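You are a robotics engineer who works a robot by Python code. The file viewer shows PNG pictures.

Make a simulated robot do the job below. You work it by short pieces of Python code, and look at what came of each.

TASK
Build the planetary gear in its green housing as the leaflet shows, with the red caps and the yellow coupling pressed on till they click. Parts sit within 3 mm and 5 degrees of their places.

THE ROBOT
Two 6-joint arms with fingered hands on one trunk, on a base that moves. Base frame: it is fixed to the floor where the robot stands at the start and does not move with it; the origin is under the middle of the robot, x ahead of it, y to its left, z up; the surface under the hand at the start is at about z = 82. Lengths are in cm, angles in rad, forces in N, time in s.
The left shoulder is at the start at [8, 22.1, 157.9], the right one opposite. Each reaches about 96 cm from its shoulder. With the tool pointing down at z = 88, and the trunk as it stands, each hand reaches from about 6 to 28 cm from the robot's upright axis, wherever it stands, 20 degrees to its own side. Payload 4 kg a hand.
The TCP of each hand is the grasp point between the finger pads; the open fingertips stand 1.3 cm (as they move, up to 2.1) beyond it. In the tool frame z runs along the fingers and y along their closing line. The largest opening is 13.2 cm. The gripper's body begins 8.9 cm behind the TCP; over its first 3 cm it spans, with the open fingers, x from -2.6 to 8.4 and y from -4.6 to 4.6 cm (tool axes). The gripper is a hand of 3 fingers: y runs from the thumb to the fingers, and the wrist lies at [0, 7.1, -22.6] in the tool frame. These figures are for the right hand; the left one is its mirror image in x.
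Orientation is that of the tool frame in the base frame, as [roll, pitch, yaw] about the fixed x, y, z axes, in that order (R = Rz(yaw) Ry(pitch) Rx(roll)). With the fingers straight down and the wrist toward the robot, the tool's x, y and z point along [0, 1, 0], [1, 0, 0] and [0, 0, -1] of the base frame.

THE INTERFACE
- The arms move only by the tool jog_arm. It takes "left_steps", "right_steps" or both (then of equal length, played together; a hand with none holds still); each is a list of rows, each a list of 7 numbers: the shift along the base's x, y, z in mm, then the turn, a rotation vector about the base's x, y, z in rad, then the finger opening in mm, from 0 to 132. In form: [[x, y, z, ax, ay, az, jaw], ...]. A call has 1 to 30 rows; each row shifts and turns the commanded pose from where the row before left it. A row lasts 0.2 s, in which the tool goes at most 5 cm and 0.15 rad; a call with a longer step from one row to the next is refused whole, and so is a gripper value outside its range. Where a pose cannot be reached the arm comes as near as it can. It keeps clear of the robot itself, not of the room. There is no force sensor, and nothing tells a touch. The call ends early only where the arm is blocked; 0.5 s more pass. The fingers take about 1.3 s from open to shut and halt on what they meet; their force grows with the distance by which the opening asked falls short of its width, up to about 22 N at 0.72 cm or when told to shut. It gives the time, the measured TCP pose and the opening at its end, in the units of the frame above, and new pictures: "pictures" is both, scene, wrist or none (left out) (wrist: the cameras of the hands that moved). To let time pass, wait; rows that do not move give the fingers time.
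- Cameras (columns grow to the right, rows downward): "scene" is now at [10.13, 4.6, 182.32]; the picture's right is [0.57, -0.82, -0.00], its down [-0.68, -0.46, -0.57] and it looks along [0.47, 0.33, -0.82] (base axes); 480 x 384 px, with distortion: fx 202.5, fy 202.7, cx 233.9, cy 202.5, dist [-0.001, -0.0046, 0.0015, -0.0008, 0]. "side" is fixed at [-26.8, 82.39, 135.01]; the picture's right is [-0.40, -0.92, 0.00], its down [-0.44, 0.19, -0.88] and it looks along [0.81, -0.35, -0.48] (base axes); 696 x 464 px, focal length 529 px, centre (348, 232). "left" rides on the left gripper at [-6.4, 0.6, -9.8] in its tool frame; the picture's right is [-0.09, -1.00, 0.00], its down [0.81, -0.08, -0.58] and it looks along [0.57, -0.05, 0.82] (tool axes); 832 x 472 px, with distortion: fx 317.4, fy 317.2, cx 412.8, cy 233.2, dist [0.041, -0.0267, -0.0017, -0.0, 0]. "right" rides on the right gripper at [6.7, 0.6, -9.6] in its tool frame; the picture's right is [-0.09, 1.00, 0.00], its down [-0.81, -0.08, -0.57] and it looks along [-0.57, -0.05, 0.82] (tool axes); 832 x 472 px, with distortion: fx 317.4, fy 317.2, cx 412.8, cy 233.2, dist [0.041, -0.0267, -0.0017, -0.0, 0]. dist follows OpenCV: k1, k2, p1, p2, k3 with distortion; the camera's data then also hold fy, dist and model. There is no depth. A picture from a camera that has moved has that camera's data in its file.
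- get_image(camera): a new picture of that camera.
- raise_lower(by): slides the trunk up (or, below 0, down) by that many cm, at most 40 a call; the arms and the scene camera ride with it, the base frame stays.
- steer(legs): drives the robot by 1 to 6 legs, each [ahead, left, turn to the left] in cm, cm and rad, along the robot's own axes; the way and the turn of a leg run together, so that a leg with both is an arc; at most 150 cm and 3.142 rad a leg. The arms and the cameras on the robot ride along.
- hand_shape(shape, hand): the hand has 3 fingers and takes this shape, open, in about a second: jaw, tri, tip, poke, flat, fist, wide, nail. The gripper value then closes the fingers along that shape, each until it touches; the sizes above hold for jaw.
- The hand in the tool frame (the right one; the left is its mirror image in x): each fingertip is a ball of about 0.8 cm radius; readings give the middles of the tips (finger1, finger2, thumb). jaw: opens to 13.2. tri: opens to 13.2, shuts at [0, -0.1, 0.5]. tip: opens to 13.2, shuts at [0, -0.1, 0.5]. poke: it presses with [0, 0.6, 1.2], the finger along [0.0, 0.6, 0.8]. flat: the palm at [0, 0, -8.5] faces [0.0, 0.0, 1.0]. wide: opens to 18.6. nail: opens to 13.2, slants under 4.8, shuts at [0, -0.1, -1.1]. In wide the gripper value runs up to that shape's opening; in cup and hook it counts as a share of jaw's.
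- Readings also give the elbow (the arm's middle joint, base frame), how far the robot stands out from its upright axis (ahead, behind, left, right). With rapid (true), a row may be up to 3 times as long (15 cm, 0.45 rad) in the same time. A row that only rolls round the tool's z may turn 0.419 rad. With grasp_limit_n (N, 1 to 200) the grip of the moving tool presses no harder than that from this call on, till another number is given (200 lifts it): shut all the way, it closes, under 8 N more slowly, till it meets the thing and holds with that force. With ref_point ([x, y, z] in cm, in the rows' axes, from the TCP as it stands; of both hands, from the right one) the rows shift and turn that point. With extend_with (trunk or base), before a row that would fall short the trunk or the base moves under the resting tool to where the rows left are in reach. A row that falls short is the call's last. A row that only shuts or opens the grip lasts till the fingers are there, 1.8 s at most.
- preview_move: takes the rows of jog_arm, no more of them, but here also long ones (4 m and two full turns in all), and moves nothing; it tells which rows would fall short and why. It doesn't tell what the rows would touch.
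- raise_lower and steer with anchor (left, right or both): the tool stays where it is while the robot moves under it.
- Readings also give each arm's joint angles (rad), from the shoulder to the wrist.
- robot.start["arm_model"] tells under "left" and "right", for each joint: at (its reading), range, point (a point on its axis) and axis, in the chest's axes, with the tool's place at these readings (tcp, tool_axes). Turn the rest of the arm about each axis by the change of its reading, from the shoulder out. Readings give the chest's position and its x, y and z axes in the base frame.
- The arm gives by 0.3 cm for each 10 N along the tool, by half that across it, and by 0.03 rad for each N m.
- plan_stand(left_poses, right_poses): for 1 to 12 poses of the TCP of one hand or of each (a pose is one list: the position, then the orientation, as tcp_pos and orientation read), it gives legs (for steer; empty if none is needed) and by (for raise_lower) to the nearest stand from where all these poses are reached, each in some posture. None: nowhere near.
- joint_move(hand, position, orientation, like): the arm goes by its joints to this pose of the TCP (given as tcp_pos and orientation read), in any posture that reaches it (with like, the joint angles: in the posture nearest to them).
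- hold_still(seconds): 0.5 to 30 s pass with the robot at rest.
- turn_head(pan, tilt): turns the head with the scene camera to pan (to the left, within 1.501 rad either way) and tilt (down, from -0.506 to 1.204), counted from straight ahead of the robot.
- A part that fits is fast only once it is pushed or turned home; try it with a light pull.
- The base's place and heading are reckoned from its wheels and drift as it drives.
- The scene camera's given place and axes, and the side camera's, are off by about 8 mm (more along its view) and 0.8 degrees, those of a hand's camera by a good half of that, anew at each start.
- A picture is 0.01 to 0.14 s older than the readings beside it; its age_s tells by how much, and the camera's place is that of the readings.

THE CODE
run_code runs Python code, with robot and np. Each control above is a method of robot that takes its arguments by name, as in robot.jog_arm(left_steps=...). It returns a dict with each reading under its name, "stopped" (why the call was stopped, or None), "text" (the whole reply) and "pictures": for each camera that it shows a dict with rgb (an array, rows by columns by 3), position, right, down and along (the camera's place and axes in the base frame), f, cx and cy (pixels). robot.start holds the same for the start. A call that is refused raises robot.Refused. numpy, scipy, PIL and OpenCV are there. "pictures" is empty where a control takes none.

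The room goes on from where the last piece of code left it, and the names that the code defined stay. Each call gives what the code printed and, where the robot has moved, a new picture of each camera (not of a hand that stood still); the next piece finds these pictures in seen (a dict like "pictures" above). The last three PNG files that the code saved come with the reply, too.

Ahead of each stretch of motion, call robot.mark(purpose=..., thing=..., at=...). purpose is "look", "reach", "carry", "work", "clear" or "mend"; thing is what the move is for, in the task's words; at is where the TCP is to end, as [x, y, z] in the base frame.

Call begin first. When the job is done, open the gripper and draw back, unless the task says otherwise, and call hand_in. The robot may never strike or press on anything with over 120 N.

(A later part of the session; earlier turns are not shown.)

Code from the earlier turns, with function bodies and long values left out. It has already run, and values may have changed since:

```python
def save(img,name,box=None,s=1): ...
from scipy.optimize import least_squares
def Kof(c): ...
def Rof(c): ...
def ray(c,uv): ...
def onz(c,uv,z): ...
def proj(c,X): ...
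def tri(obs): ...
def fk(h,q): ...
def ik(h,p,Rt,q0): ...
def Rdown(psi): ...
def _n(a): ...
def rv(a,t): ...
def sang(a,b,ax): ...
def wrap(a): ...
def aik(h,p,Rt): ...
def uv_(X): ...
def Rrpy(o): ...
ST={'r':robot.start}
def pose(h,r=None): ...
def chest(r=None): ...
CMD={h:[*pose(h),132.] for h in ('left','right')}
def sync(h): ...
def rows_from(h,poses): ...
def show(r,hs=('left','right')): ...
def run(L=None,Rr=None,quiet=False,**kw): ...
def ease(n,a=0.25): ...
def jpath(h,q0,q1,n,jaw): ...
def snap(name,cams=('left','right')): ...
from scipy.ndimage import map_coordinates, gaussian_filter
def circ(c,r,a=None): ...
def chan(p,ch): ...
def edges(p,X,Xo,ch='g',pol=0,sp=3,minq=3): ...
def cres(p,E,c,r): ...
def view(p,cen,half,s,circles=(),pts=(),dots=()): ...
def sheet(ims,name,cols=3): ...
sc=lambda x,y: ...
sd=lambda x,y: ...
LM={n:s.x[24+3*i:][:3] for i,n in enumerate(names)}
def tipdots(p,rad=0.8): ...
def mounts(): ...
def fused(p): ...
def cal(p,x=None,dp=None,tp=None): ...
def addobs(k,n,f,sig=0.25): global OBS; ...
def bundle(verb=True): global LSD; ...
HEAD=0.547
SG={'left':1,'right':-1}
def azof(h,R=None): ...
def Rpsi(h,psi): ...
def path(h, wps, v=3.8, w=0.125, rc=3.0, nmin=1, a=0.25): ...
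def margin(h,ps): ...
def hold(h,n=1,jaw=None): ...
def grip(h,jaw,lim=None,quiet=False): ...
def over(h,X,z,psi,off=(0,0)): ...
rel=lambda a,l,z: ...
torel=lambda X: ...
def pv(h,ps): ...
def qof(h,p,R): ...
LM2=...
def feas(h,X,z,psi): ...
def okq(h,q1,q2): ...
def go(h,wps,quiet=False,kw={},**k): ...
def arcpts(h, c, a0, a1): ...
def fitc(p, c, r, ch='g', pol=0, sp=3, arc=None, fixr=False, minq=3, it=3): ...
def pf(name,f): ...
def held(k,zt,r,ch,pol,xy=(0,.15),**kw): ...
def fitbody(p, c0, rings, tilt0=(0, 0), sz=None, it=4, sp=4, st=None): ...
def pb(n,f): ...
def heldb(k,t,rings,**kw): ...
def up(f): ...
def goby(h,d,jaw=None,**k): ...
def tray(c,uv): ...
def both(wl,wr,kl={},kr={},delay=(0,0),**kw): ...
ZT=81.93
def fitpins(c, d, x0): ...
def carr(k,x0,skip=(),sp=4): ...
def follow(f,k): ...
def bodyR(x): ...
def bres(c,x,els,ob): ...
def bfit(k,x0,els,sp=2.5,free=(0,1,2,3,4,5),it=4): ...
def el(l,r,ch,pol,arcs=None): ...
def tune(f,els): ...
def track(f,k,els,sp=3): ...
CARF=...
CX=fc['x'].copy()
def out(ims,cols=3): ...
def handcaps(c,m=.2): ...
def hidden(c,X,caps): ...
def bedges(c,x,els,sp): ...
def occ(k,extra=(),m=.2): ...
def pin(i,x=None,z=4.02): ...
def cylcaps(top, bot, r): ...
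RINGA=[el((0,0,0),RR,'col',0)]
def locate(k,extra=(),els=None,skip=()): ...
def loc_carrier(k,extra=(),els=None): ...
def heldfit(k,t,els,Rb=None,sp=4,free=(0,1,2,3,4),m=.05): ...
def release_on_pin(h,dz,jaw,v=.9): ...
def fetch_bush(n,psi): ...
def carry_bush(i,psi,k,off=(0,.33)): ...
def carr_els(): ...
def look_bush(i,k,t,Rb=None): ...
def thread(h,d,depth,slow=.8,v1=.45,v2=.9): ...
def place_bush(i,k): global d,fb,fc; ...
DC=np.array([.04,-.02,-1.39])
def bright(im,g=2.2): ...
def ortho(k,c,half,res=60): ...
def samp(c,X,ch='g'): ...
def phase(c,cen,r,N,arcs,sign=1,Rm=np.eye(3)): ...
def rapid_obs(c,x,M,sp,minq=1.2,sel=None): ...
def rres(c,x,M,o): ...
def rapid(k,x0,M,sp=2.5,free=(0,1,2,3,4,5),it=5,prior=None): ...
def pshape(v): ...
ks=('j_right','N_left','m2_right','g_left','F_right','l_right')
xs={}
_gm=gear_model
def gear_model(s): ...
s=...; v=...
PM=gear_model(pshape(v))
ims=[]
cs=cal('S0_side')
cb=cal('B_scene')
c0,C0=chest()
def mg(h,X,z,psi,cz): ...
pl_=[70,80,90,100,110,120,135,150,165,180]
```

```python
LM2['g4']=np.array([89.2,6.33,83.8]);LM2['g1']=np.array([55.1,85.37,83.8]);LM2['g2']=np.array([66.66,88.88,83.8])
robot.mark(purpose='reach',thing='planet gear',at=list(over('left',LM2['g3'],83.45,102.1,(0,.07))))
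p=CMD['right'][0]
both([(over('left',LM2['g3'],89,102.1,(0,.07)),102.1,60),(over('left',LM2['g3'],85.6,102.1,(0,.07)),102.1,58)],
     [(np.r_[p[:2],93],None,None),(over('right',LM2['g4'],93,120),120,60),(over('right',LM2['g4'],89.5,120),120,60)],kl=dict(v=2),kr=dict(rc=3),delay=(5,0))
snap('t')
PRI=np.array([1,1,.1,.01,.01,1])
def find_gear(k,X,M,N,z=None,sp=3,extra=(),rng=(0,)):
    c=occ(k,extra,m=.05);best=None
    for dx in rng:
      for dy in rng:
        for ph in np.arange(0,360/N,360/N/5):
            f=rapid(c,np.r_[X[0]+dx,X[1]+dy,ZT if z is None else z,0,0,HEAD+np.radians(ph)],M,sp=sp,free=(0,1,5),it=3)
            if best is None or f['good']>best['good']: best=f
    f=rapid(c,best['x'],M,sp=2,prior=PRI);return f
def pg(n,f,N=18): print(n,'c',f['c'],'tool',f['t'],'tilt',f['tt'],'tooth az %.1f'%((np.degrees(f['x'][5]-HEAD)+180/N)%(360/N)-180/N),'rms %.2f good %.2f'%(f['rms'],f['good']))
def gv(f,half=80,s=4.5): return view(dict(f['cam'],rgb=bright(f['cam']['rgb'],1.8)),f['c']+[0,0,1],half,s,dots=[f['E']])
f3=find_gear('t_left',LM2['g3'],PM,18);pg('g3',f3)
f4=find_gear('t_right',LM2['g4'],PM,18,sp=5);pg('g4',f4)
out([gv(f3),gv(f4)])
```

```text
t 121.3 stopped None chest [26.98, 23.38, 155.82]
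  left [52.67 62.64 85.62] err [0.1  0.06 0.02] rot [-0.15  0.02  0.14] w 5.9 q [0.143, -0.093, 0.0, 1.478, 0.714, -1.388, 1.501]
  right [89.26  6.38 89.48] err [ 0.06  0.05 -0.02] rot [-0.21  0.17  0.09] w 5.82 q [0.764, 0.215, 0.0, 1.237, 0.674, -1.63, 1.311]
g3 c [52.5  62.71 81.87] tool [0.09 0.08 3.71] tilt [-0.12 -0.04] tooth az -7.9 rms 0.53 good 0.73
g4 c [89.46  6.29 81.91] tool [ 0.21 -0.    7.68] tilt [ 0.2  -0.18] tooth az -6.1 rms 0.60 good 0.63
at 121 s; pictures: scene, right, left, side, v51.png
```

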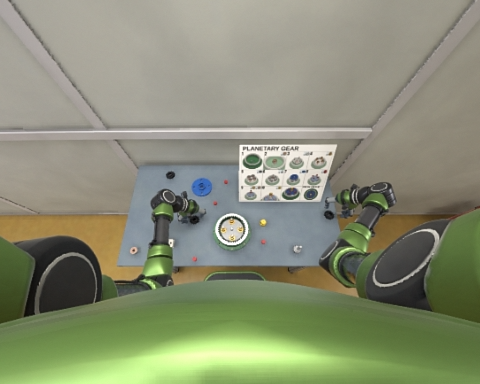

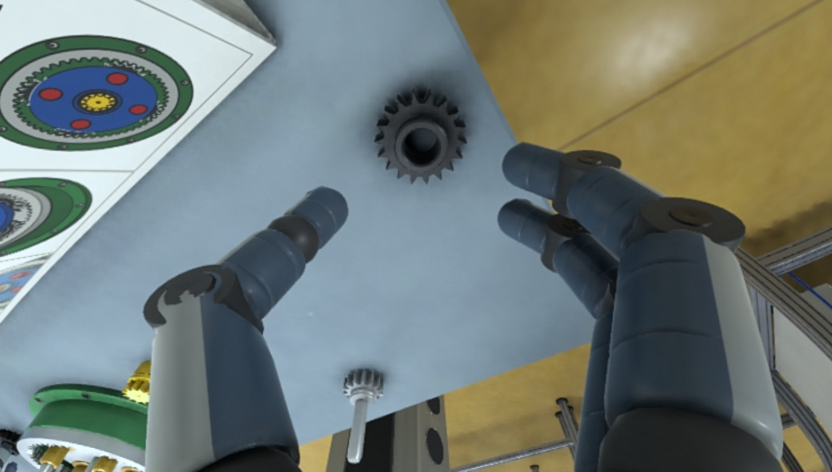

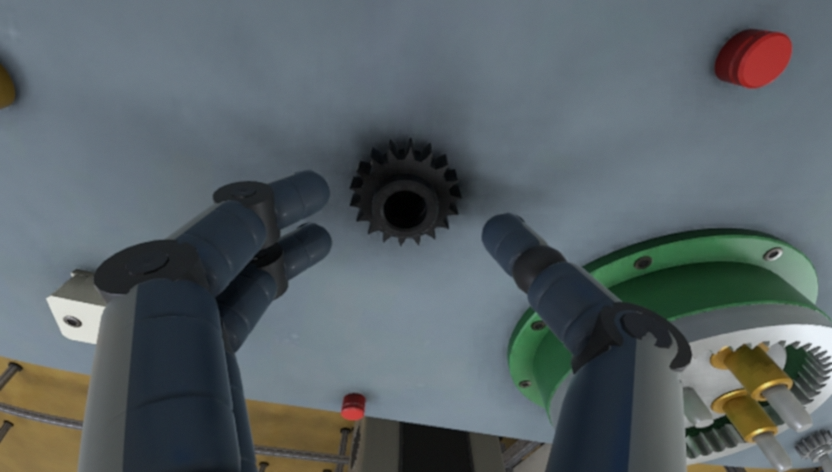

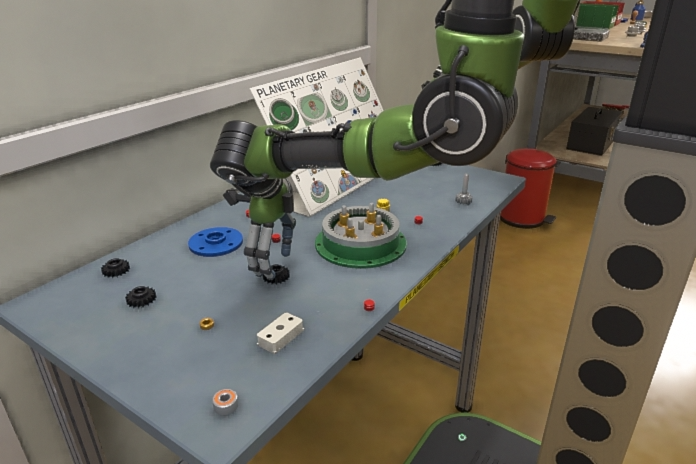

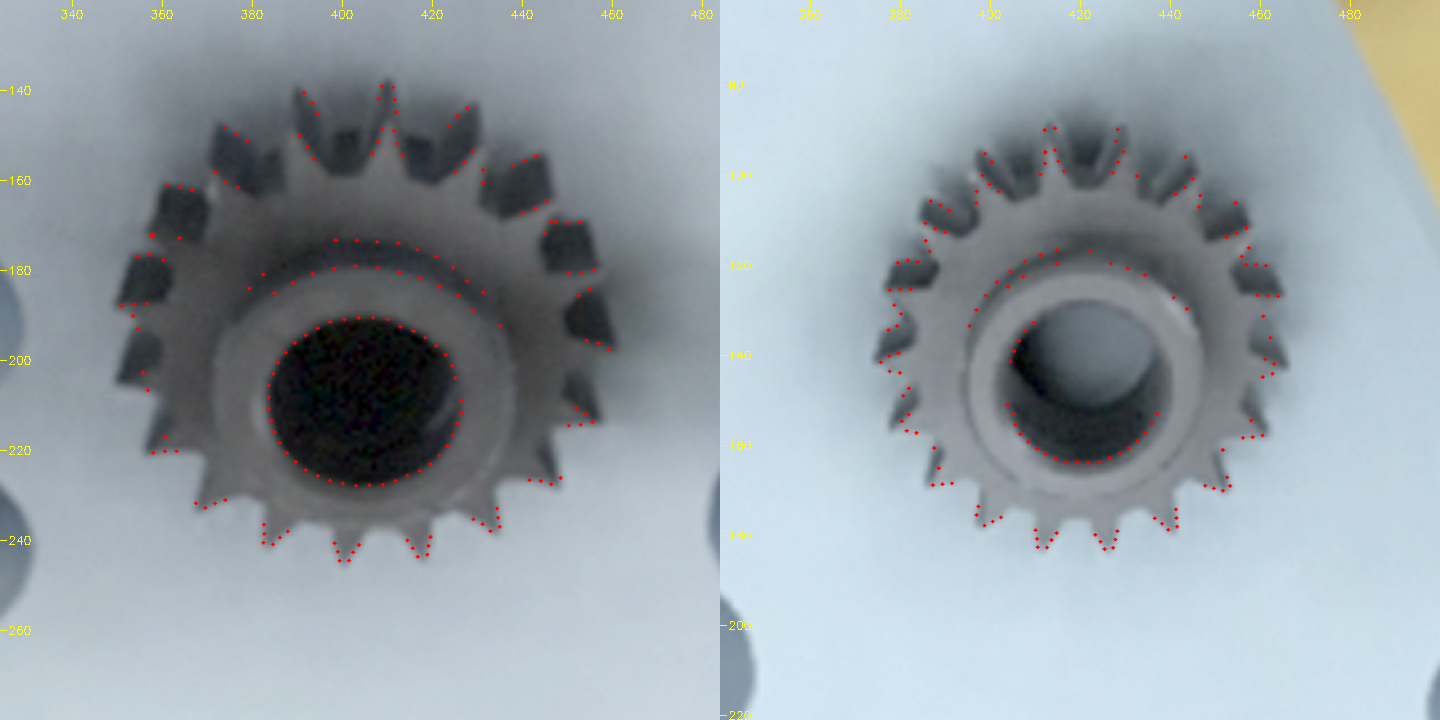

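```python
def settle(h,n=2): return run(**{'L' if h=='left' else 'Rr':hold(h,n)},quiet=True)
def held_gear(k,f,M=None,sp=3,prior=np.array([1,1,1,.1,.1,1])):
    c=occ(k,m=.05);Rw=c['Rt']@f['Rb'];u=Rw[:,2]
    return rapid(c,np.r_[c['tcp']+c['Rt']@f['t'],-u[1],u[0],np.arctan2(Rw[1,0],Rw[0,0])],M or PM,sp=sp,prior=prior)
d=f3['cam']['Rt']@(f3['t']-[.05,.07,1.47])
goby('left',d,jaw=52,v=.9)
snap('u',['left']);f=held_gear('u_left',dict(f3,t=np.array([.05,.07,1.55])));pg('down',f)
grip('left',0,8);settle('left');print(ST['r']['left_fingertips'])
snap('u2',['left']);f=held_gear('u2_left',f);pg('grip',f)
robot.mark(purpose='carry',thing='planet gear',at=list(over('left',pin(0),88.6,93)))
goby('left',[0,0,1.2],v=.5);print(ST['r']['left_fingertips'])
snap('u3',['left']);f2=held_gear('u3_left',f);pg('lift',f2)
out([gv(f,110,3.5),gv(f2,110,3.5)])
```

```text
t 122.5 stopped None chest [26.98, 23.38, 155.82]
  left [52.57 62.68 83.54] err [0.04 0.12 0.18] rot [-0.15  0.02  0.14] w 5.13 q [0.145, -0.072, 0.0, 1.391, 0.723, -1.339, 1.456]
down c [52.49 62.72 82.  ] tool [0.1  0.05 1.52] tilt [-0.25 -0.77] tooth az -8.2 rms 0.55 good 0.77
t 123.7 stopped None chest [27.0, 23.38, 155.82]
  left [52.57 62.66 83.52] err [0.04 0.1  0.16] rot [-0.15  0.02  0.14] w 4.23 q [0.145, -0.072, 0.0, 1.391, 0.723, -1.339, 1.456]
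  tips [[-1.25, 2.92, 0.5], [1.2, 2.91, 0.58], [-0.01, -2.93, 0.31]]
[[-1.25, 2.92, 0.5], [1.2, 2.91, 0.58], [-0.01, -2.93, 0.31]]
grip c [52.49 62.73 82.03] tool [0.07 0.07 1.47] tilt [ 0.68 -0.8 ] tooth az -7.6 rms 0.64 good 0.72
t 125.3 stopped None chest [26.99, 23.39, 155.82]
  left [52.51 62.57 84.59] err [-0.02  0.01  0.03] rot [-0.15  0.02  0.14] w 4.23 q [0.147, -0.084, 0.0, 1.438, 0.717, -1.365, 1.478]
[[-1.25, 2.92, 0.5], [1.2, 2.91, 0.58], [-0.01, -2.93, 0.31]]
lift c [52.49 62.7  83.16] tool [0.02 0.07 1.42] tilt [ 0.85 -1.36] tooth az -7.5 rms 0.70 good 0.67
at 125 s; pictures: scene, left, side, v52.png
```

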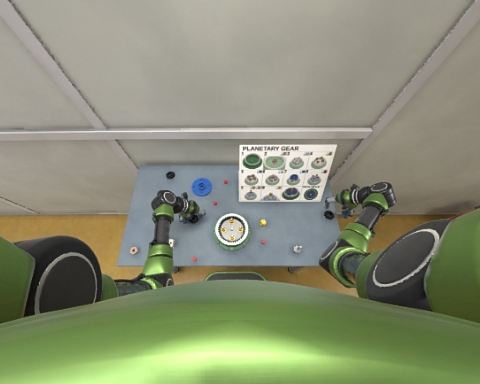

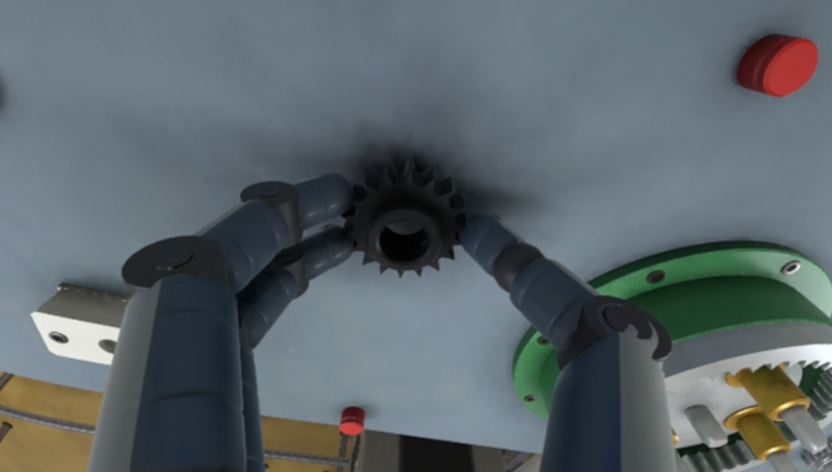

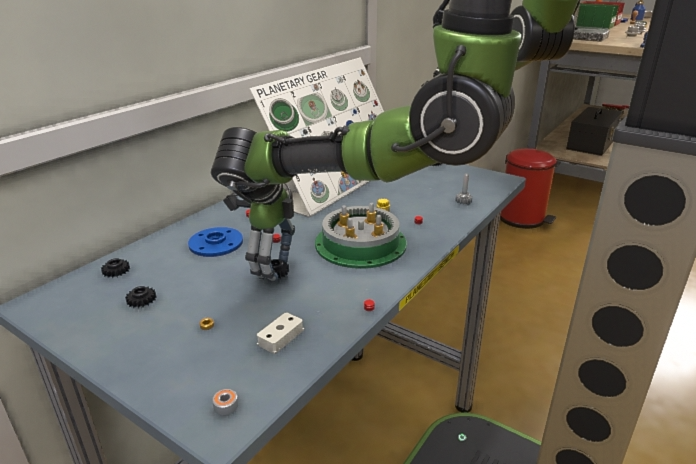

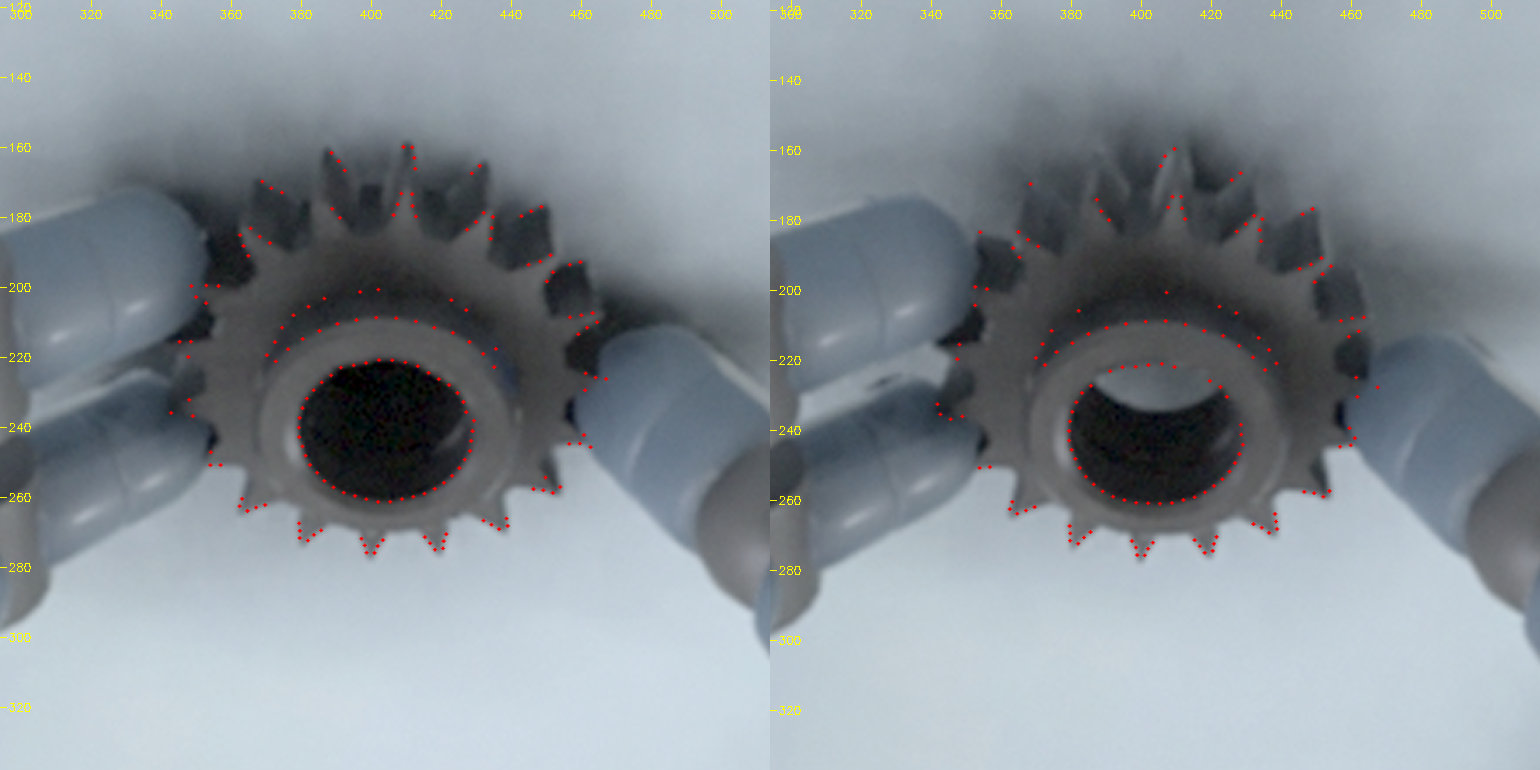

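```python
RINGPH=3.33
def phi_needed(th):   # th: direction of the pin from the ring's centre (deg from heading) -> planet tooth azimuth
    gam=RINGPH+3.6+7.2*np.round((th-RINGPH-3.6)/7.2);return th+(gam-th)*50/18
def w20(a,p=20): return (a+p/2)%p-p/2
def pin_dir(i,x,ringc): d=pin(i,x)-ringc;return np.degrees(np.arctan2(d[1],d[0])-HEAD)
PLAN=[]
def stack_caps(x=None):
    ex=[]
    for j in range(4):
        ex+=cylcaps(pin(j,x,z=2.0),pin(j,x,z=0),1.0)+cylcaps(pin(j,x,z=.1),pin(j,x,z=0),1.45)
        if j in PLAN: ex+=cylcaps(pin(j,x,z=1.2),pin(j,x,z=.4),2.5)+cylcaps(pin(j,x,z=1.9),pin(j,x,z=1.2),1.4)
    return ex
def carr_els2():
    e=[CARF[0],CARF[1],CARF[2],CARF[7]]+CARF[-4:]+[el((0,0,1.83),.45,'g',0)]
    return e
def loc2(k,extra=(),sp=3):
    c=occ(k,list(extra)+[(pin(i,z=0),pin(i,z=3.6),.6) for i in range(4)]);g=bfit(c,np.r_[LM['ring'],0,0,0],RINGA,sp=5,free=(0,1,2))
    x=CX.copy();x[:3]=g['c']+DC;best=None
    c=occ(k,list(extra)+stack_caps(x))
    for dy in (0,-1.5,1.5,-3,3):
        y=x.copy();y[5]+=np.radians(dy);f=bfit(c,y,carr_els2(),sp=sp,free=(0,1,5),it=3);f['sc']=sum((abs(r)<.6).sum() for r in f['rs'])
        if best is None or f['sc']>best['sc']: best=f
    print('carrier',best['c']-g['c'],'yaw %.2f'%np.degrees(best['x'][5]-HEAD),'rms %.2f'%best['rms'],[int((abs(r)<.6).sum()) for r in best['rs']])
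    return g,best
g,fc=loc2('s2_right');CX[5]=fc['x'][5];DC=fc['c']-g['c'];CX[:3]=LM['ring']+DC
def psi_for(h,f,i,nominal):
    az=np.degrees(f['x'][5]-HEAD);need=phi_needed(pin_dir(i,CX,LM['ring']));cur=azof(h)
    ps_=cur+SG[h]*w20(need-az);return ps_+20*np.round((nominal-ps_)/20)
def carry_gear(h,f,i,nominal,via=()):
    ps_=psi_for(h,f,i,nominal);off=f['t'][:2];p=CMD[h][0];zb=f['t'][2];print('psi',ps_)
    robot.mark(purpose='carry',thing='planet gear',at=list(over(h,pin(i),87.1+zb,ps_,off)))
    go(h,[(np.r_[p[:2],91.3+zb],None,None)]+list(via)+[(over(h,pin(i),91.3+zb,ps_,off),ps_,None),(over(h,pin(i),88.5+zb,ps_,off),ps_,None)],rc=2,v=3.3)
    print(ST['r'][h+'_fingertips'])
def look_gear(h,f,i,k):
    snap(k,[h]);k+='_'+h
    f=held_gear(k,f);pg('held',f);u=up(f)
    g,fc=loc2(k,cylcaps(f['c']+u*1.0,f['c']+u*.1,2.55)+cylcaps(f['c']+u*1.7,f['c']+u,1.4))
    d=pin(i,fc['x'],2.12)-f['c'];th=pin_dir(i,fc['x'],g['c'])
    rp=phase(g['cam'],g['c'],6.3,50,[(-180,180)])[0]
    da=w20(phi_needed(th-w20(rp-RINGPH,7.2))+w20(rp-RINGPH,7.2)-np.degrees(f['x'][5]-HEAD))
    print('bushing top - gear bottom',d,'turn needed %.1f'%da,'ring phase %.2f'%rp)
    out([view(dict(f['cam'],rgb=bright(f['cam']['rgb'],1.4)),(415,200),(230,190),3,dots=[f['E'],g['E'],fc['E']])])
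    return f,g,fc,d,da
carry_gear('left',f2,0,93)
f,g,fc,d,da=look_gear('left',f2,0,'v')
```

```text
carrier [ 0.01 -0.05 -1.39] yaw 1.77 rms 0.39 [28, 15, 6, 6, 32, 0, 16, 17, 0]
psi 86.97771258943351
t 127.8 stopped None chest [27.01, 23.36, 155.82]
  left [60.85 45.71 89.96] err [0.3  0.11 0.04] rot [-0.34  0.08  0.36] w 4.23 q [-0.396, -0.056, 0.0, 1.573, 0.681, -1.307, 1.806]
[[-1.25, 2.92, 0.5], [1.2, 2.91, 0.58], [-0.01, -2.93, 0.31]]
held c [60.83 45.81 88.57] tool [0.02 0.07 1.47] tilt [ 0.9  -0.96] tooth az -2.3 rms 0.72 good 0.58
carrier [ 0.02 -0.02 -1.39] yaw 1.81 rms 0.37 [11, 0, 28, 0, 0, 12, 19, 25, 0]
bushing top - gear bottom [-0.34 -0.07 -1.08] turn needed -0.7 ring phase 3.37
at 128 s; pictures: scene, left, side, v53.png
```

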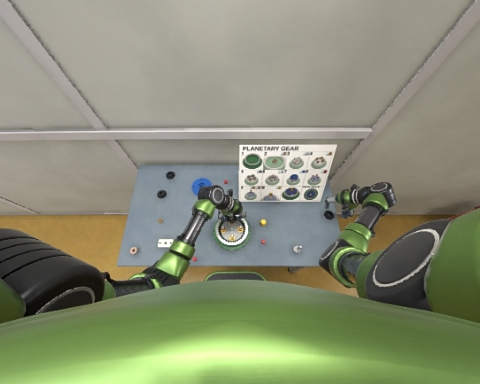

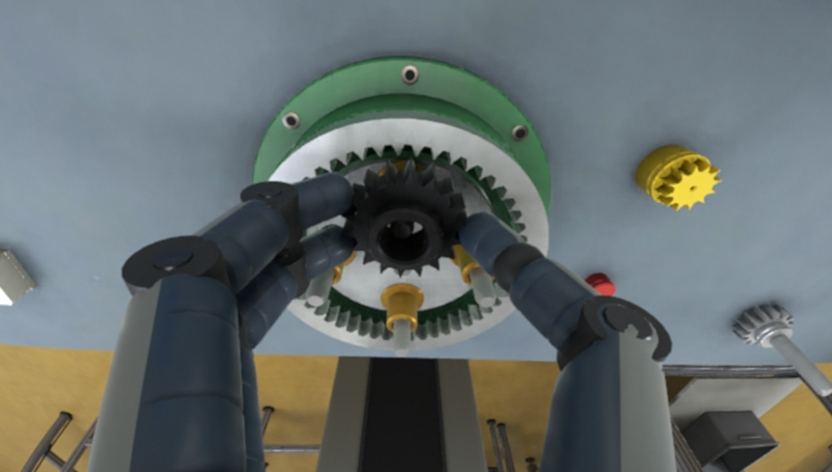

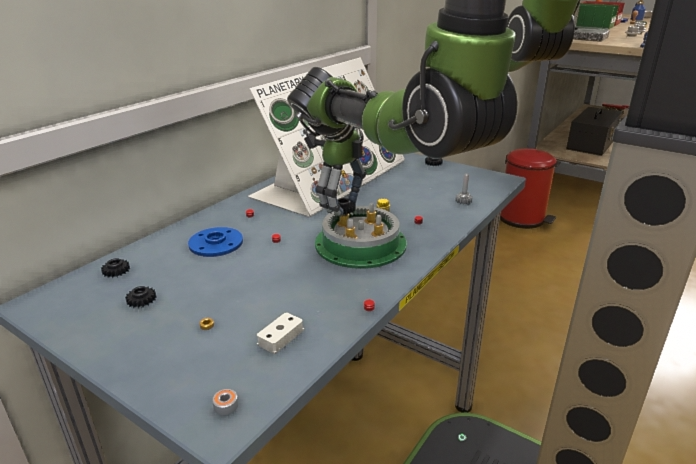

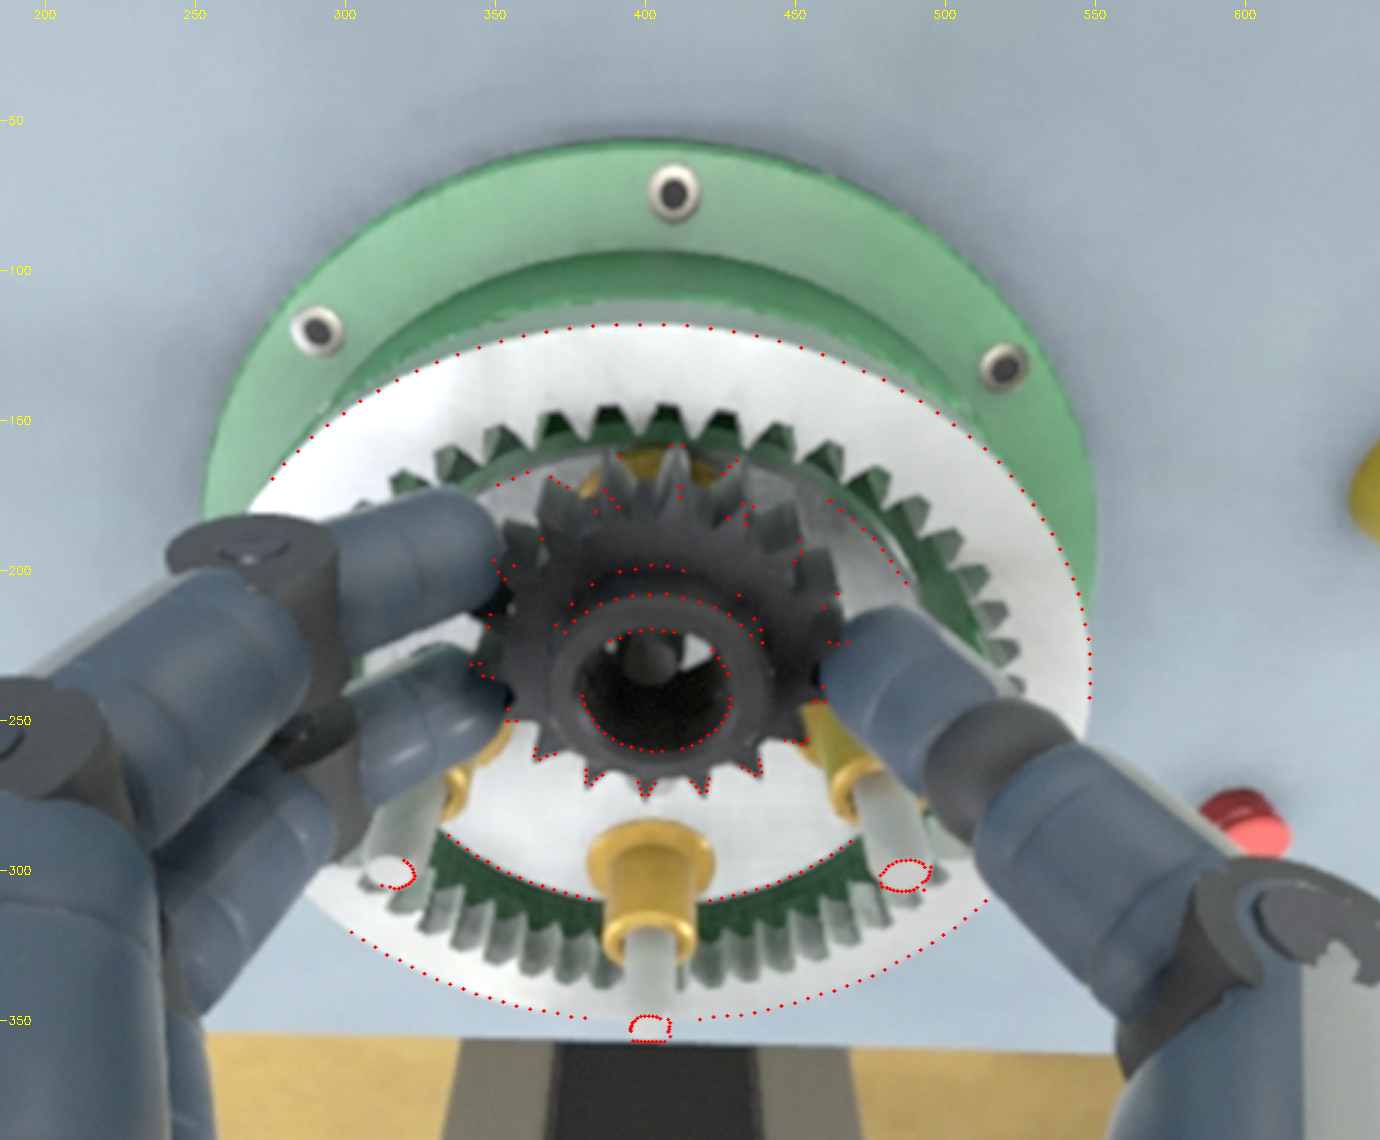

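```python
def thread2(h,d,da,depth,v1=.35,v2=.7,pivot=None):
    p,R,j=CMD[h];lat=np.array([d[0],d[1],0]);R1=rv([0,0,1],np.radians(da))@R;Rh=rv([0,0,1],np.radians(da*.7))@R
    if pivot is not None: lat=lat+(R-R1)@np.r_[pivot[:2],0]
    z=max(-.5,min(-.05,(d[2]+.45)*.5));ps=[(p+lat*.7+[0,0,z*.5],Rh,j),(p+lat+[0,0,z],R1,j)]
    while z>d[2]-depth+1e-6:
        rem=z-(d[2]-depth);z-=min(rem,v1 if z<d[2]+v2+.1 else v2);ps.append((p+lat+[0,0,z],R1,j))
    return run(**{'L' if h=='left' else 'Rr':ps})
thread2('left',d,da,.5,pivot=f['t'])
f,g,fc,d,da=look_gear('left',f,0,'w')
```

```text
t 129.4 stopped None chest [27.06, 23.34, 155.91]
  left [60.42 45.58 88.45] err [0.21 0.05 0.11] rot [-0.18  0.03 -0.07] w 4.23 q [-0.394, -0.056, 0.0, 1.525, 0.691, -1.285, 1.758]
held c [60.48 45.71 87.  ] tool [-0.06  0.04  1.41] tilt [ 1.61 -2.55] tooth az -3.9 rms 0.67 good 0.60
carrier [-0.01 -0.02 -1.39] yaw 2.02 rms 0.43 [4, 0, 27, 0, 22, 24, 25, 21, 31]
bushing top - gear bottom [-0.03 -0.02  0.46] turn needed -0.4 ring phase 3.26
at 129 s; pictures: scene, left, side, v54.png
```

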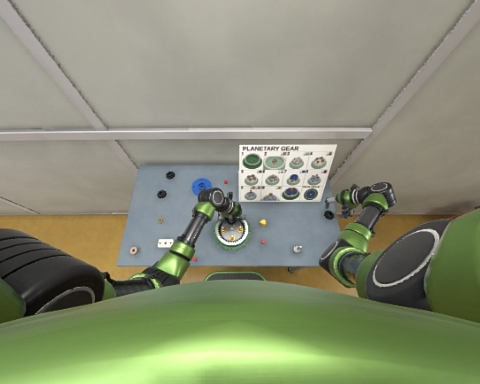

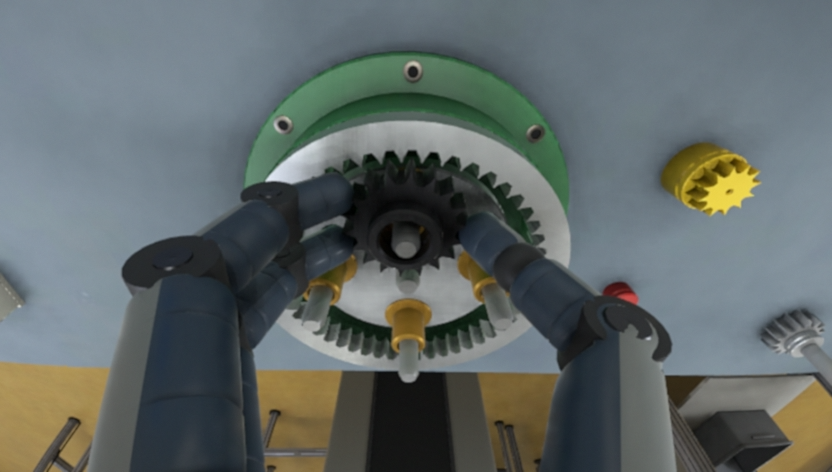

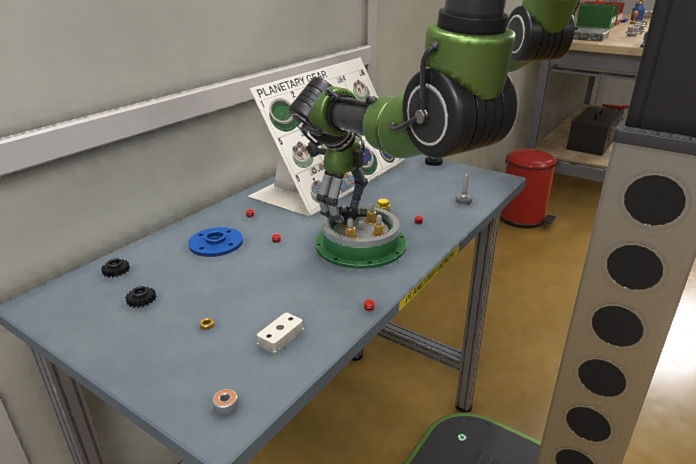

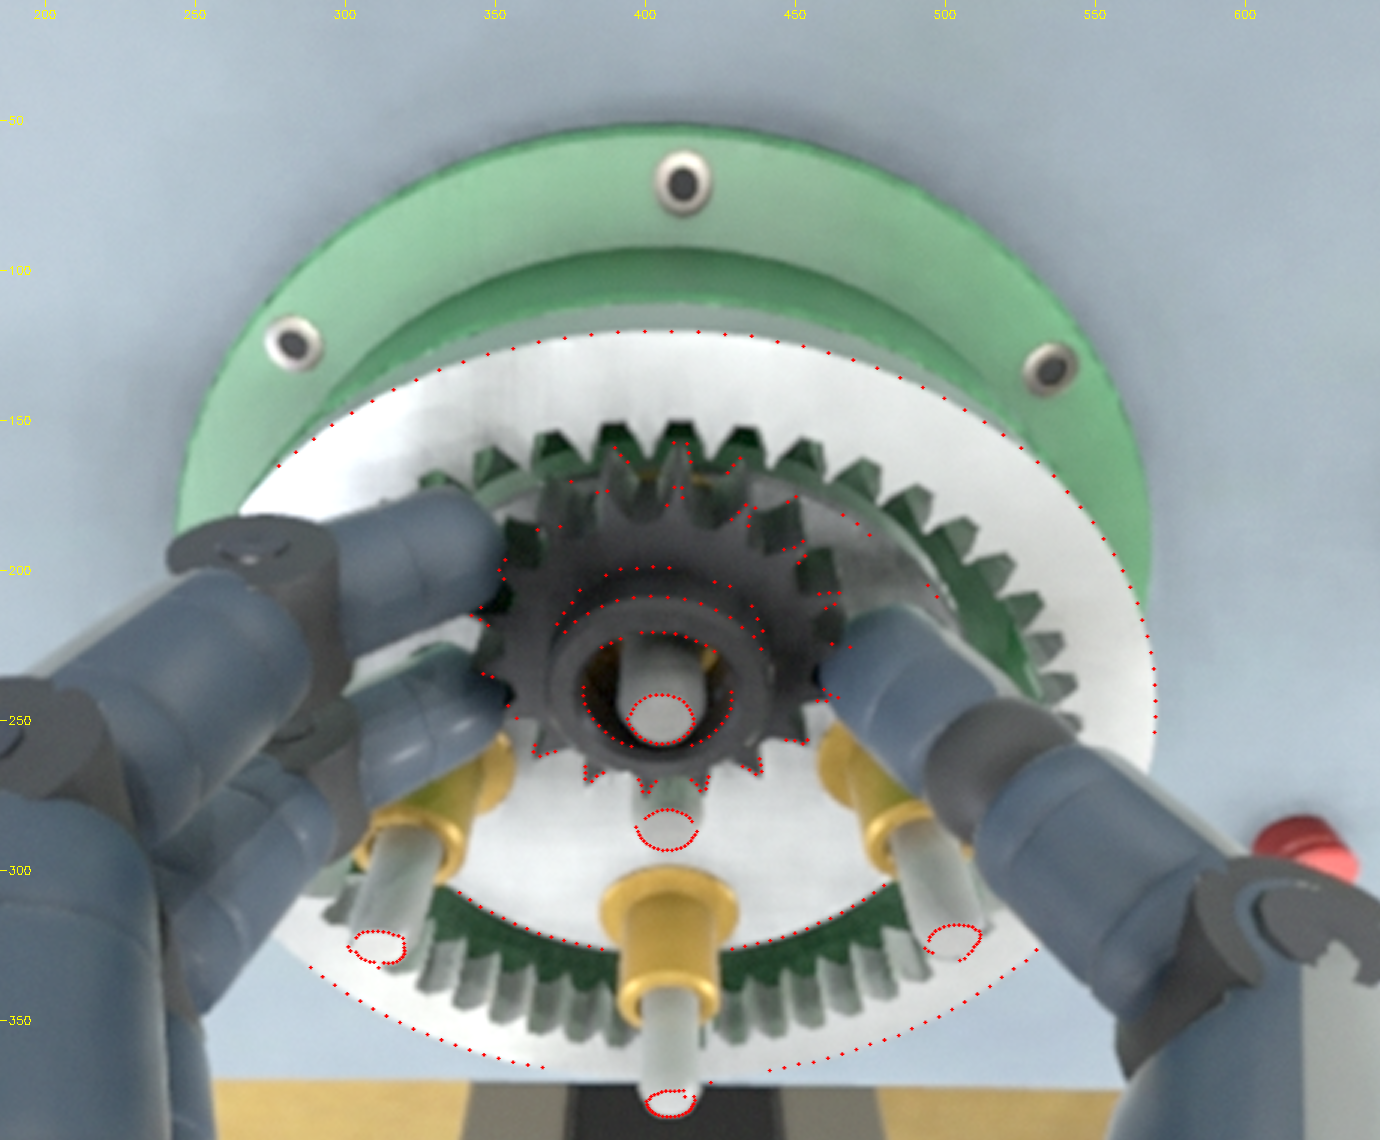

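```python
def release_gear(h,f,i,k):
    robot.mark(purpose='clear',thing='planet gear',at=list(CMD[h][0]+[0,0,4]))
    run(**{'L' if h=='left' else 'Rr':hold(h,1,53)},quiet=True)
    snap(k,[h]);k+='_'+h;PLAN.append(i)
    g,fc=loc2(k)
    x=np.r_[pin(i,fc['x'],.25),0,0,f['x'][5]];best=None
    for dz in (0,1.15):
        for dph in (-4,0,4):
            r_=rapid(occ(k,[(pin(i,fc['x'],2),pin(i,fc['x'],3.7),.55)],m=.05),x+[0,0,dz,0,0,np.radians(dph)],PM,sp=2.5,prior=np.array([.1,.1,.3,.03,.03,1]),it=4)
            if best is None or r_['good']>best['good']: best=r_
    pg('planet',best);print('rel. pin foot',best['c']-pin(i,fc['x'],0),'mesh err %.1f'%w20(np.degrees(best['x'][5]-HEAD)-phi_needed(pin_dir(i,fc['x'],g['c']))))
    global DC
    CX[5]=fc['x'][5];DC=fc['c']-g['c'];CX[:3]=LM['ring']+DC
    out([view(dict(best['cam'],rgb=bright(best['cam']['rgb'],1.5)),(415,200),(160,130),4,dots=[best['E']])]);return best
pl0=release_gear('left',f,0,'x')
```

```text
carrier [ 0.01 -0.02 -1.39] yaw 1.86 rms 0.50 [11, 0, 27, 3, 17, 23, 26, 20, 30]
planet c [60.4  45.81 85.59] tool [-0.13  0.05  2.77] tilt [ 0.14 -0.62] tooth az -2.8 rms 0.76 good 0.64
rel. pin foot [-0.05  0.02  0.22] mesh err 0.7
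at 131 s; pictures: scene, left, side, v55.png
```

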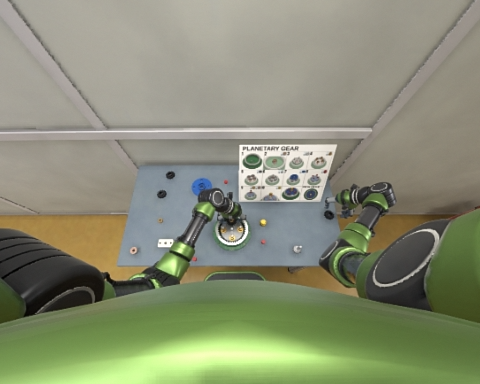

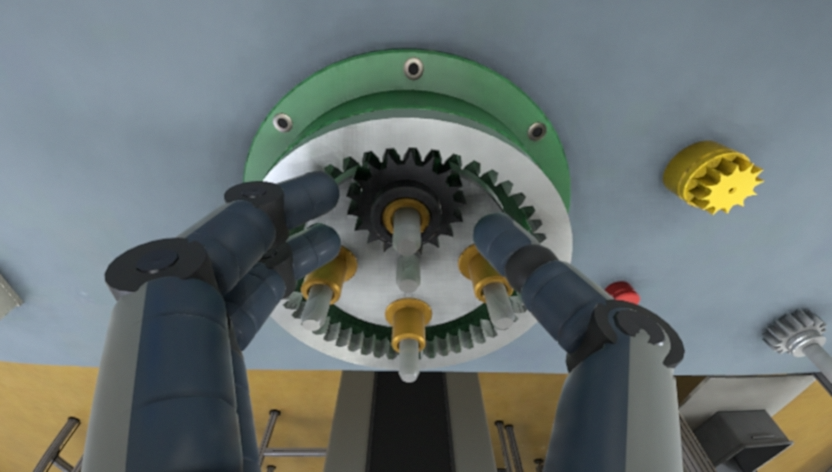

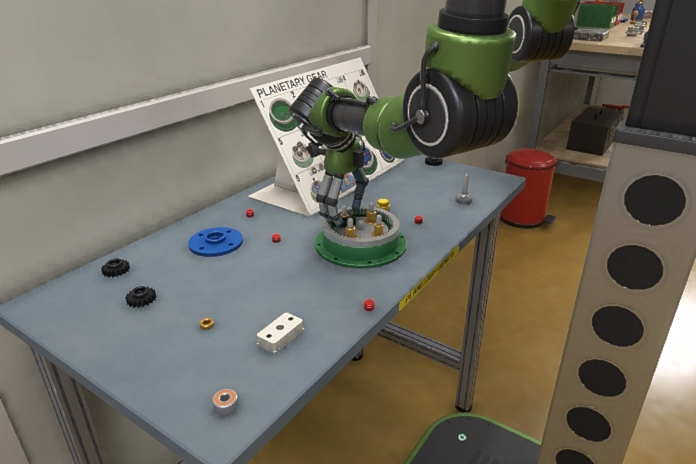

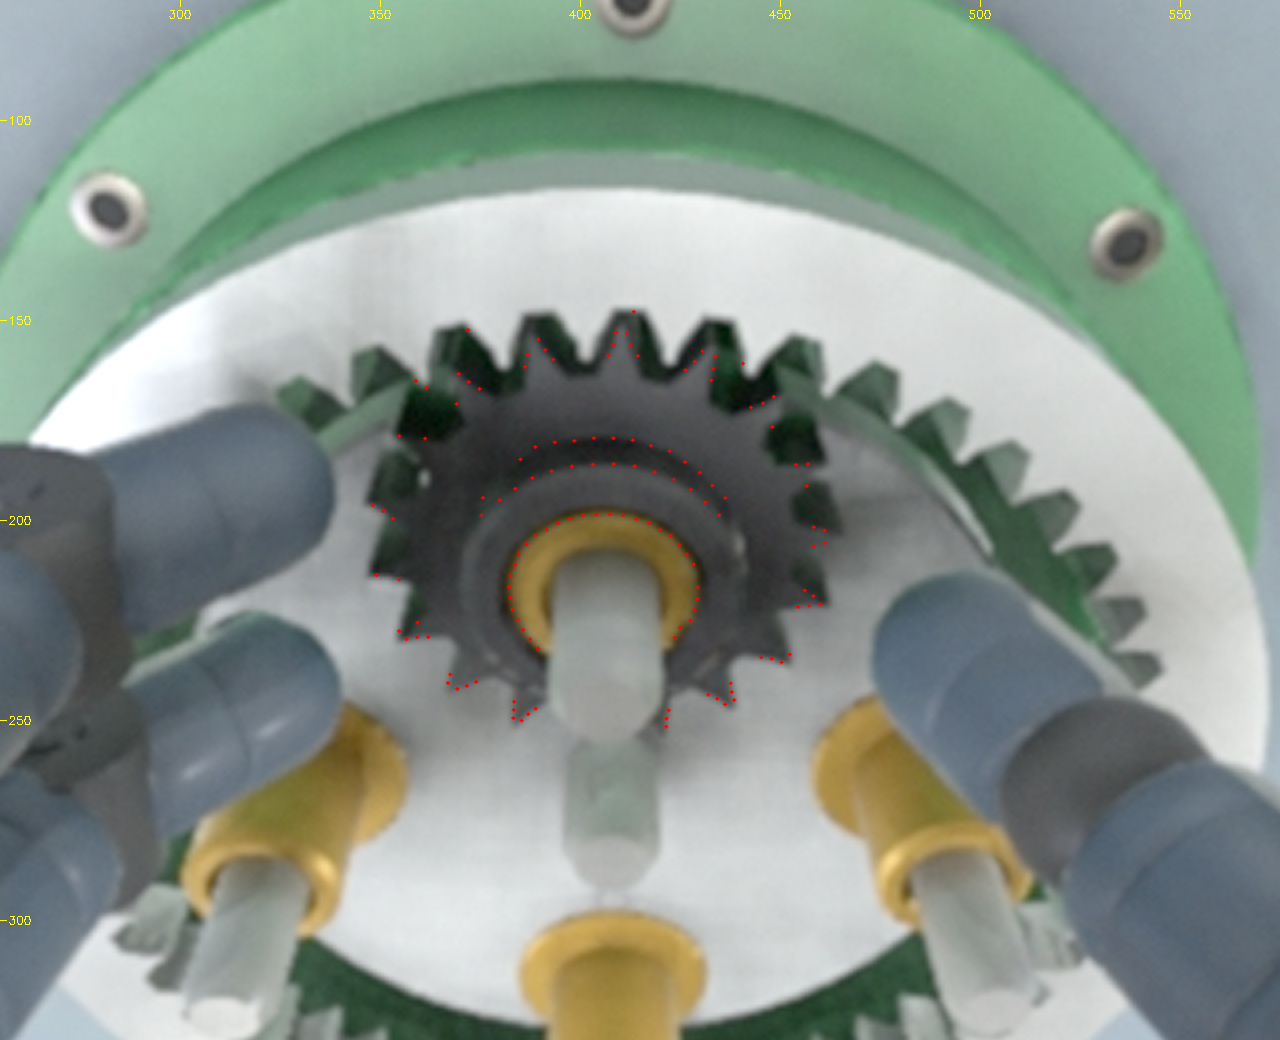

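```python
def grip_psi(h,f,nominal):
    gap=np.degrees(f['x'][5]-HEAD)+10;ps_=SG[h]*gap;return ps_+20*np.round((nominal-ps_)/20)
def grip_target(h,f,psi,t):
    # commanded pose that brings the gear (seen in f) to tool position t
    return CMD[h][0]+(f['c']-Rpsi(h,psi)@np.array(t))-f['cam']['tcp']
ps4=grip_psi('right',f4,120);tg=grip_target('right',f4,ps4,(.03,.14,1.47));print(ps4,tg)
robot.mark(purpose='reach',thing='planet gear',at=list(tg))
p=CMD['left'][0]
both([(np.r_[p[:2],92.5],None,None),(over('left',LM2['g1'],92.5,135),135,60),(over('left',LM2['g1'],88,135),135,58)],
     [(tg+[0,0,3],ps4,58),(tg,ps4,53)],kl=dict(rc=3),kr=dict(v=1.3),delay=(0,6))
snap('y')
f=rapid(occ('y_right',m=.05),np.r_[cal('y_right')['tcp']+cal('y_right')['Rt']@[.03,.14,1.52],0,0,f4['x'][5]],PM,sp=4,prior=np.array([1,1,1,.02,.02,1]));pg('g4',f)
f1=find_gear('y_left',LM2['g1'],PM,18,sp=5);pg('g1',f1)
out([gv(f),gv(f1)])
```

```text
116.12350753099092 [89.34  6.45 83.29]
t 134.7 stopped None chest [26.91, 23.57, 155.89]
  left [55.12 85.48 87.96] err [ 0.02  0.11 -0.04] rot [-0.23 -0.21 -0.16] w 5.84 q [0.452, 0.33, 0.0, 1.023, 0.717, -1.194, 1.682]
  right [89.16  6.39 83.5 ] err [-0.18 -0.06  0.21] rot [-0.09 -0.01  0.23] w 5.29 q [0.759, 0.307, 0.0, 0.916, 0.663, -1.491, 1.121]
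g4 c [89.48  6.21 81.98] tool [0.18 0.24 1.45] tilt [0.13 1.21] tooth az -6.2 rms 0.56 good 0.70
g1 c [55.17 85.45 81.8 ] tool [ 0.05 -0.13  6.17] tilt [-0.22  0.45] tooth az -2.0 rms 0.99 good 0.38
at 135 s; pictures: scene, right, left, side, v56.png
```

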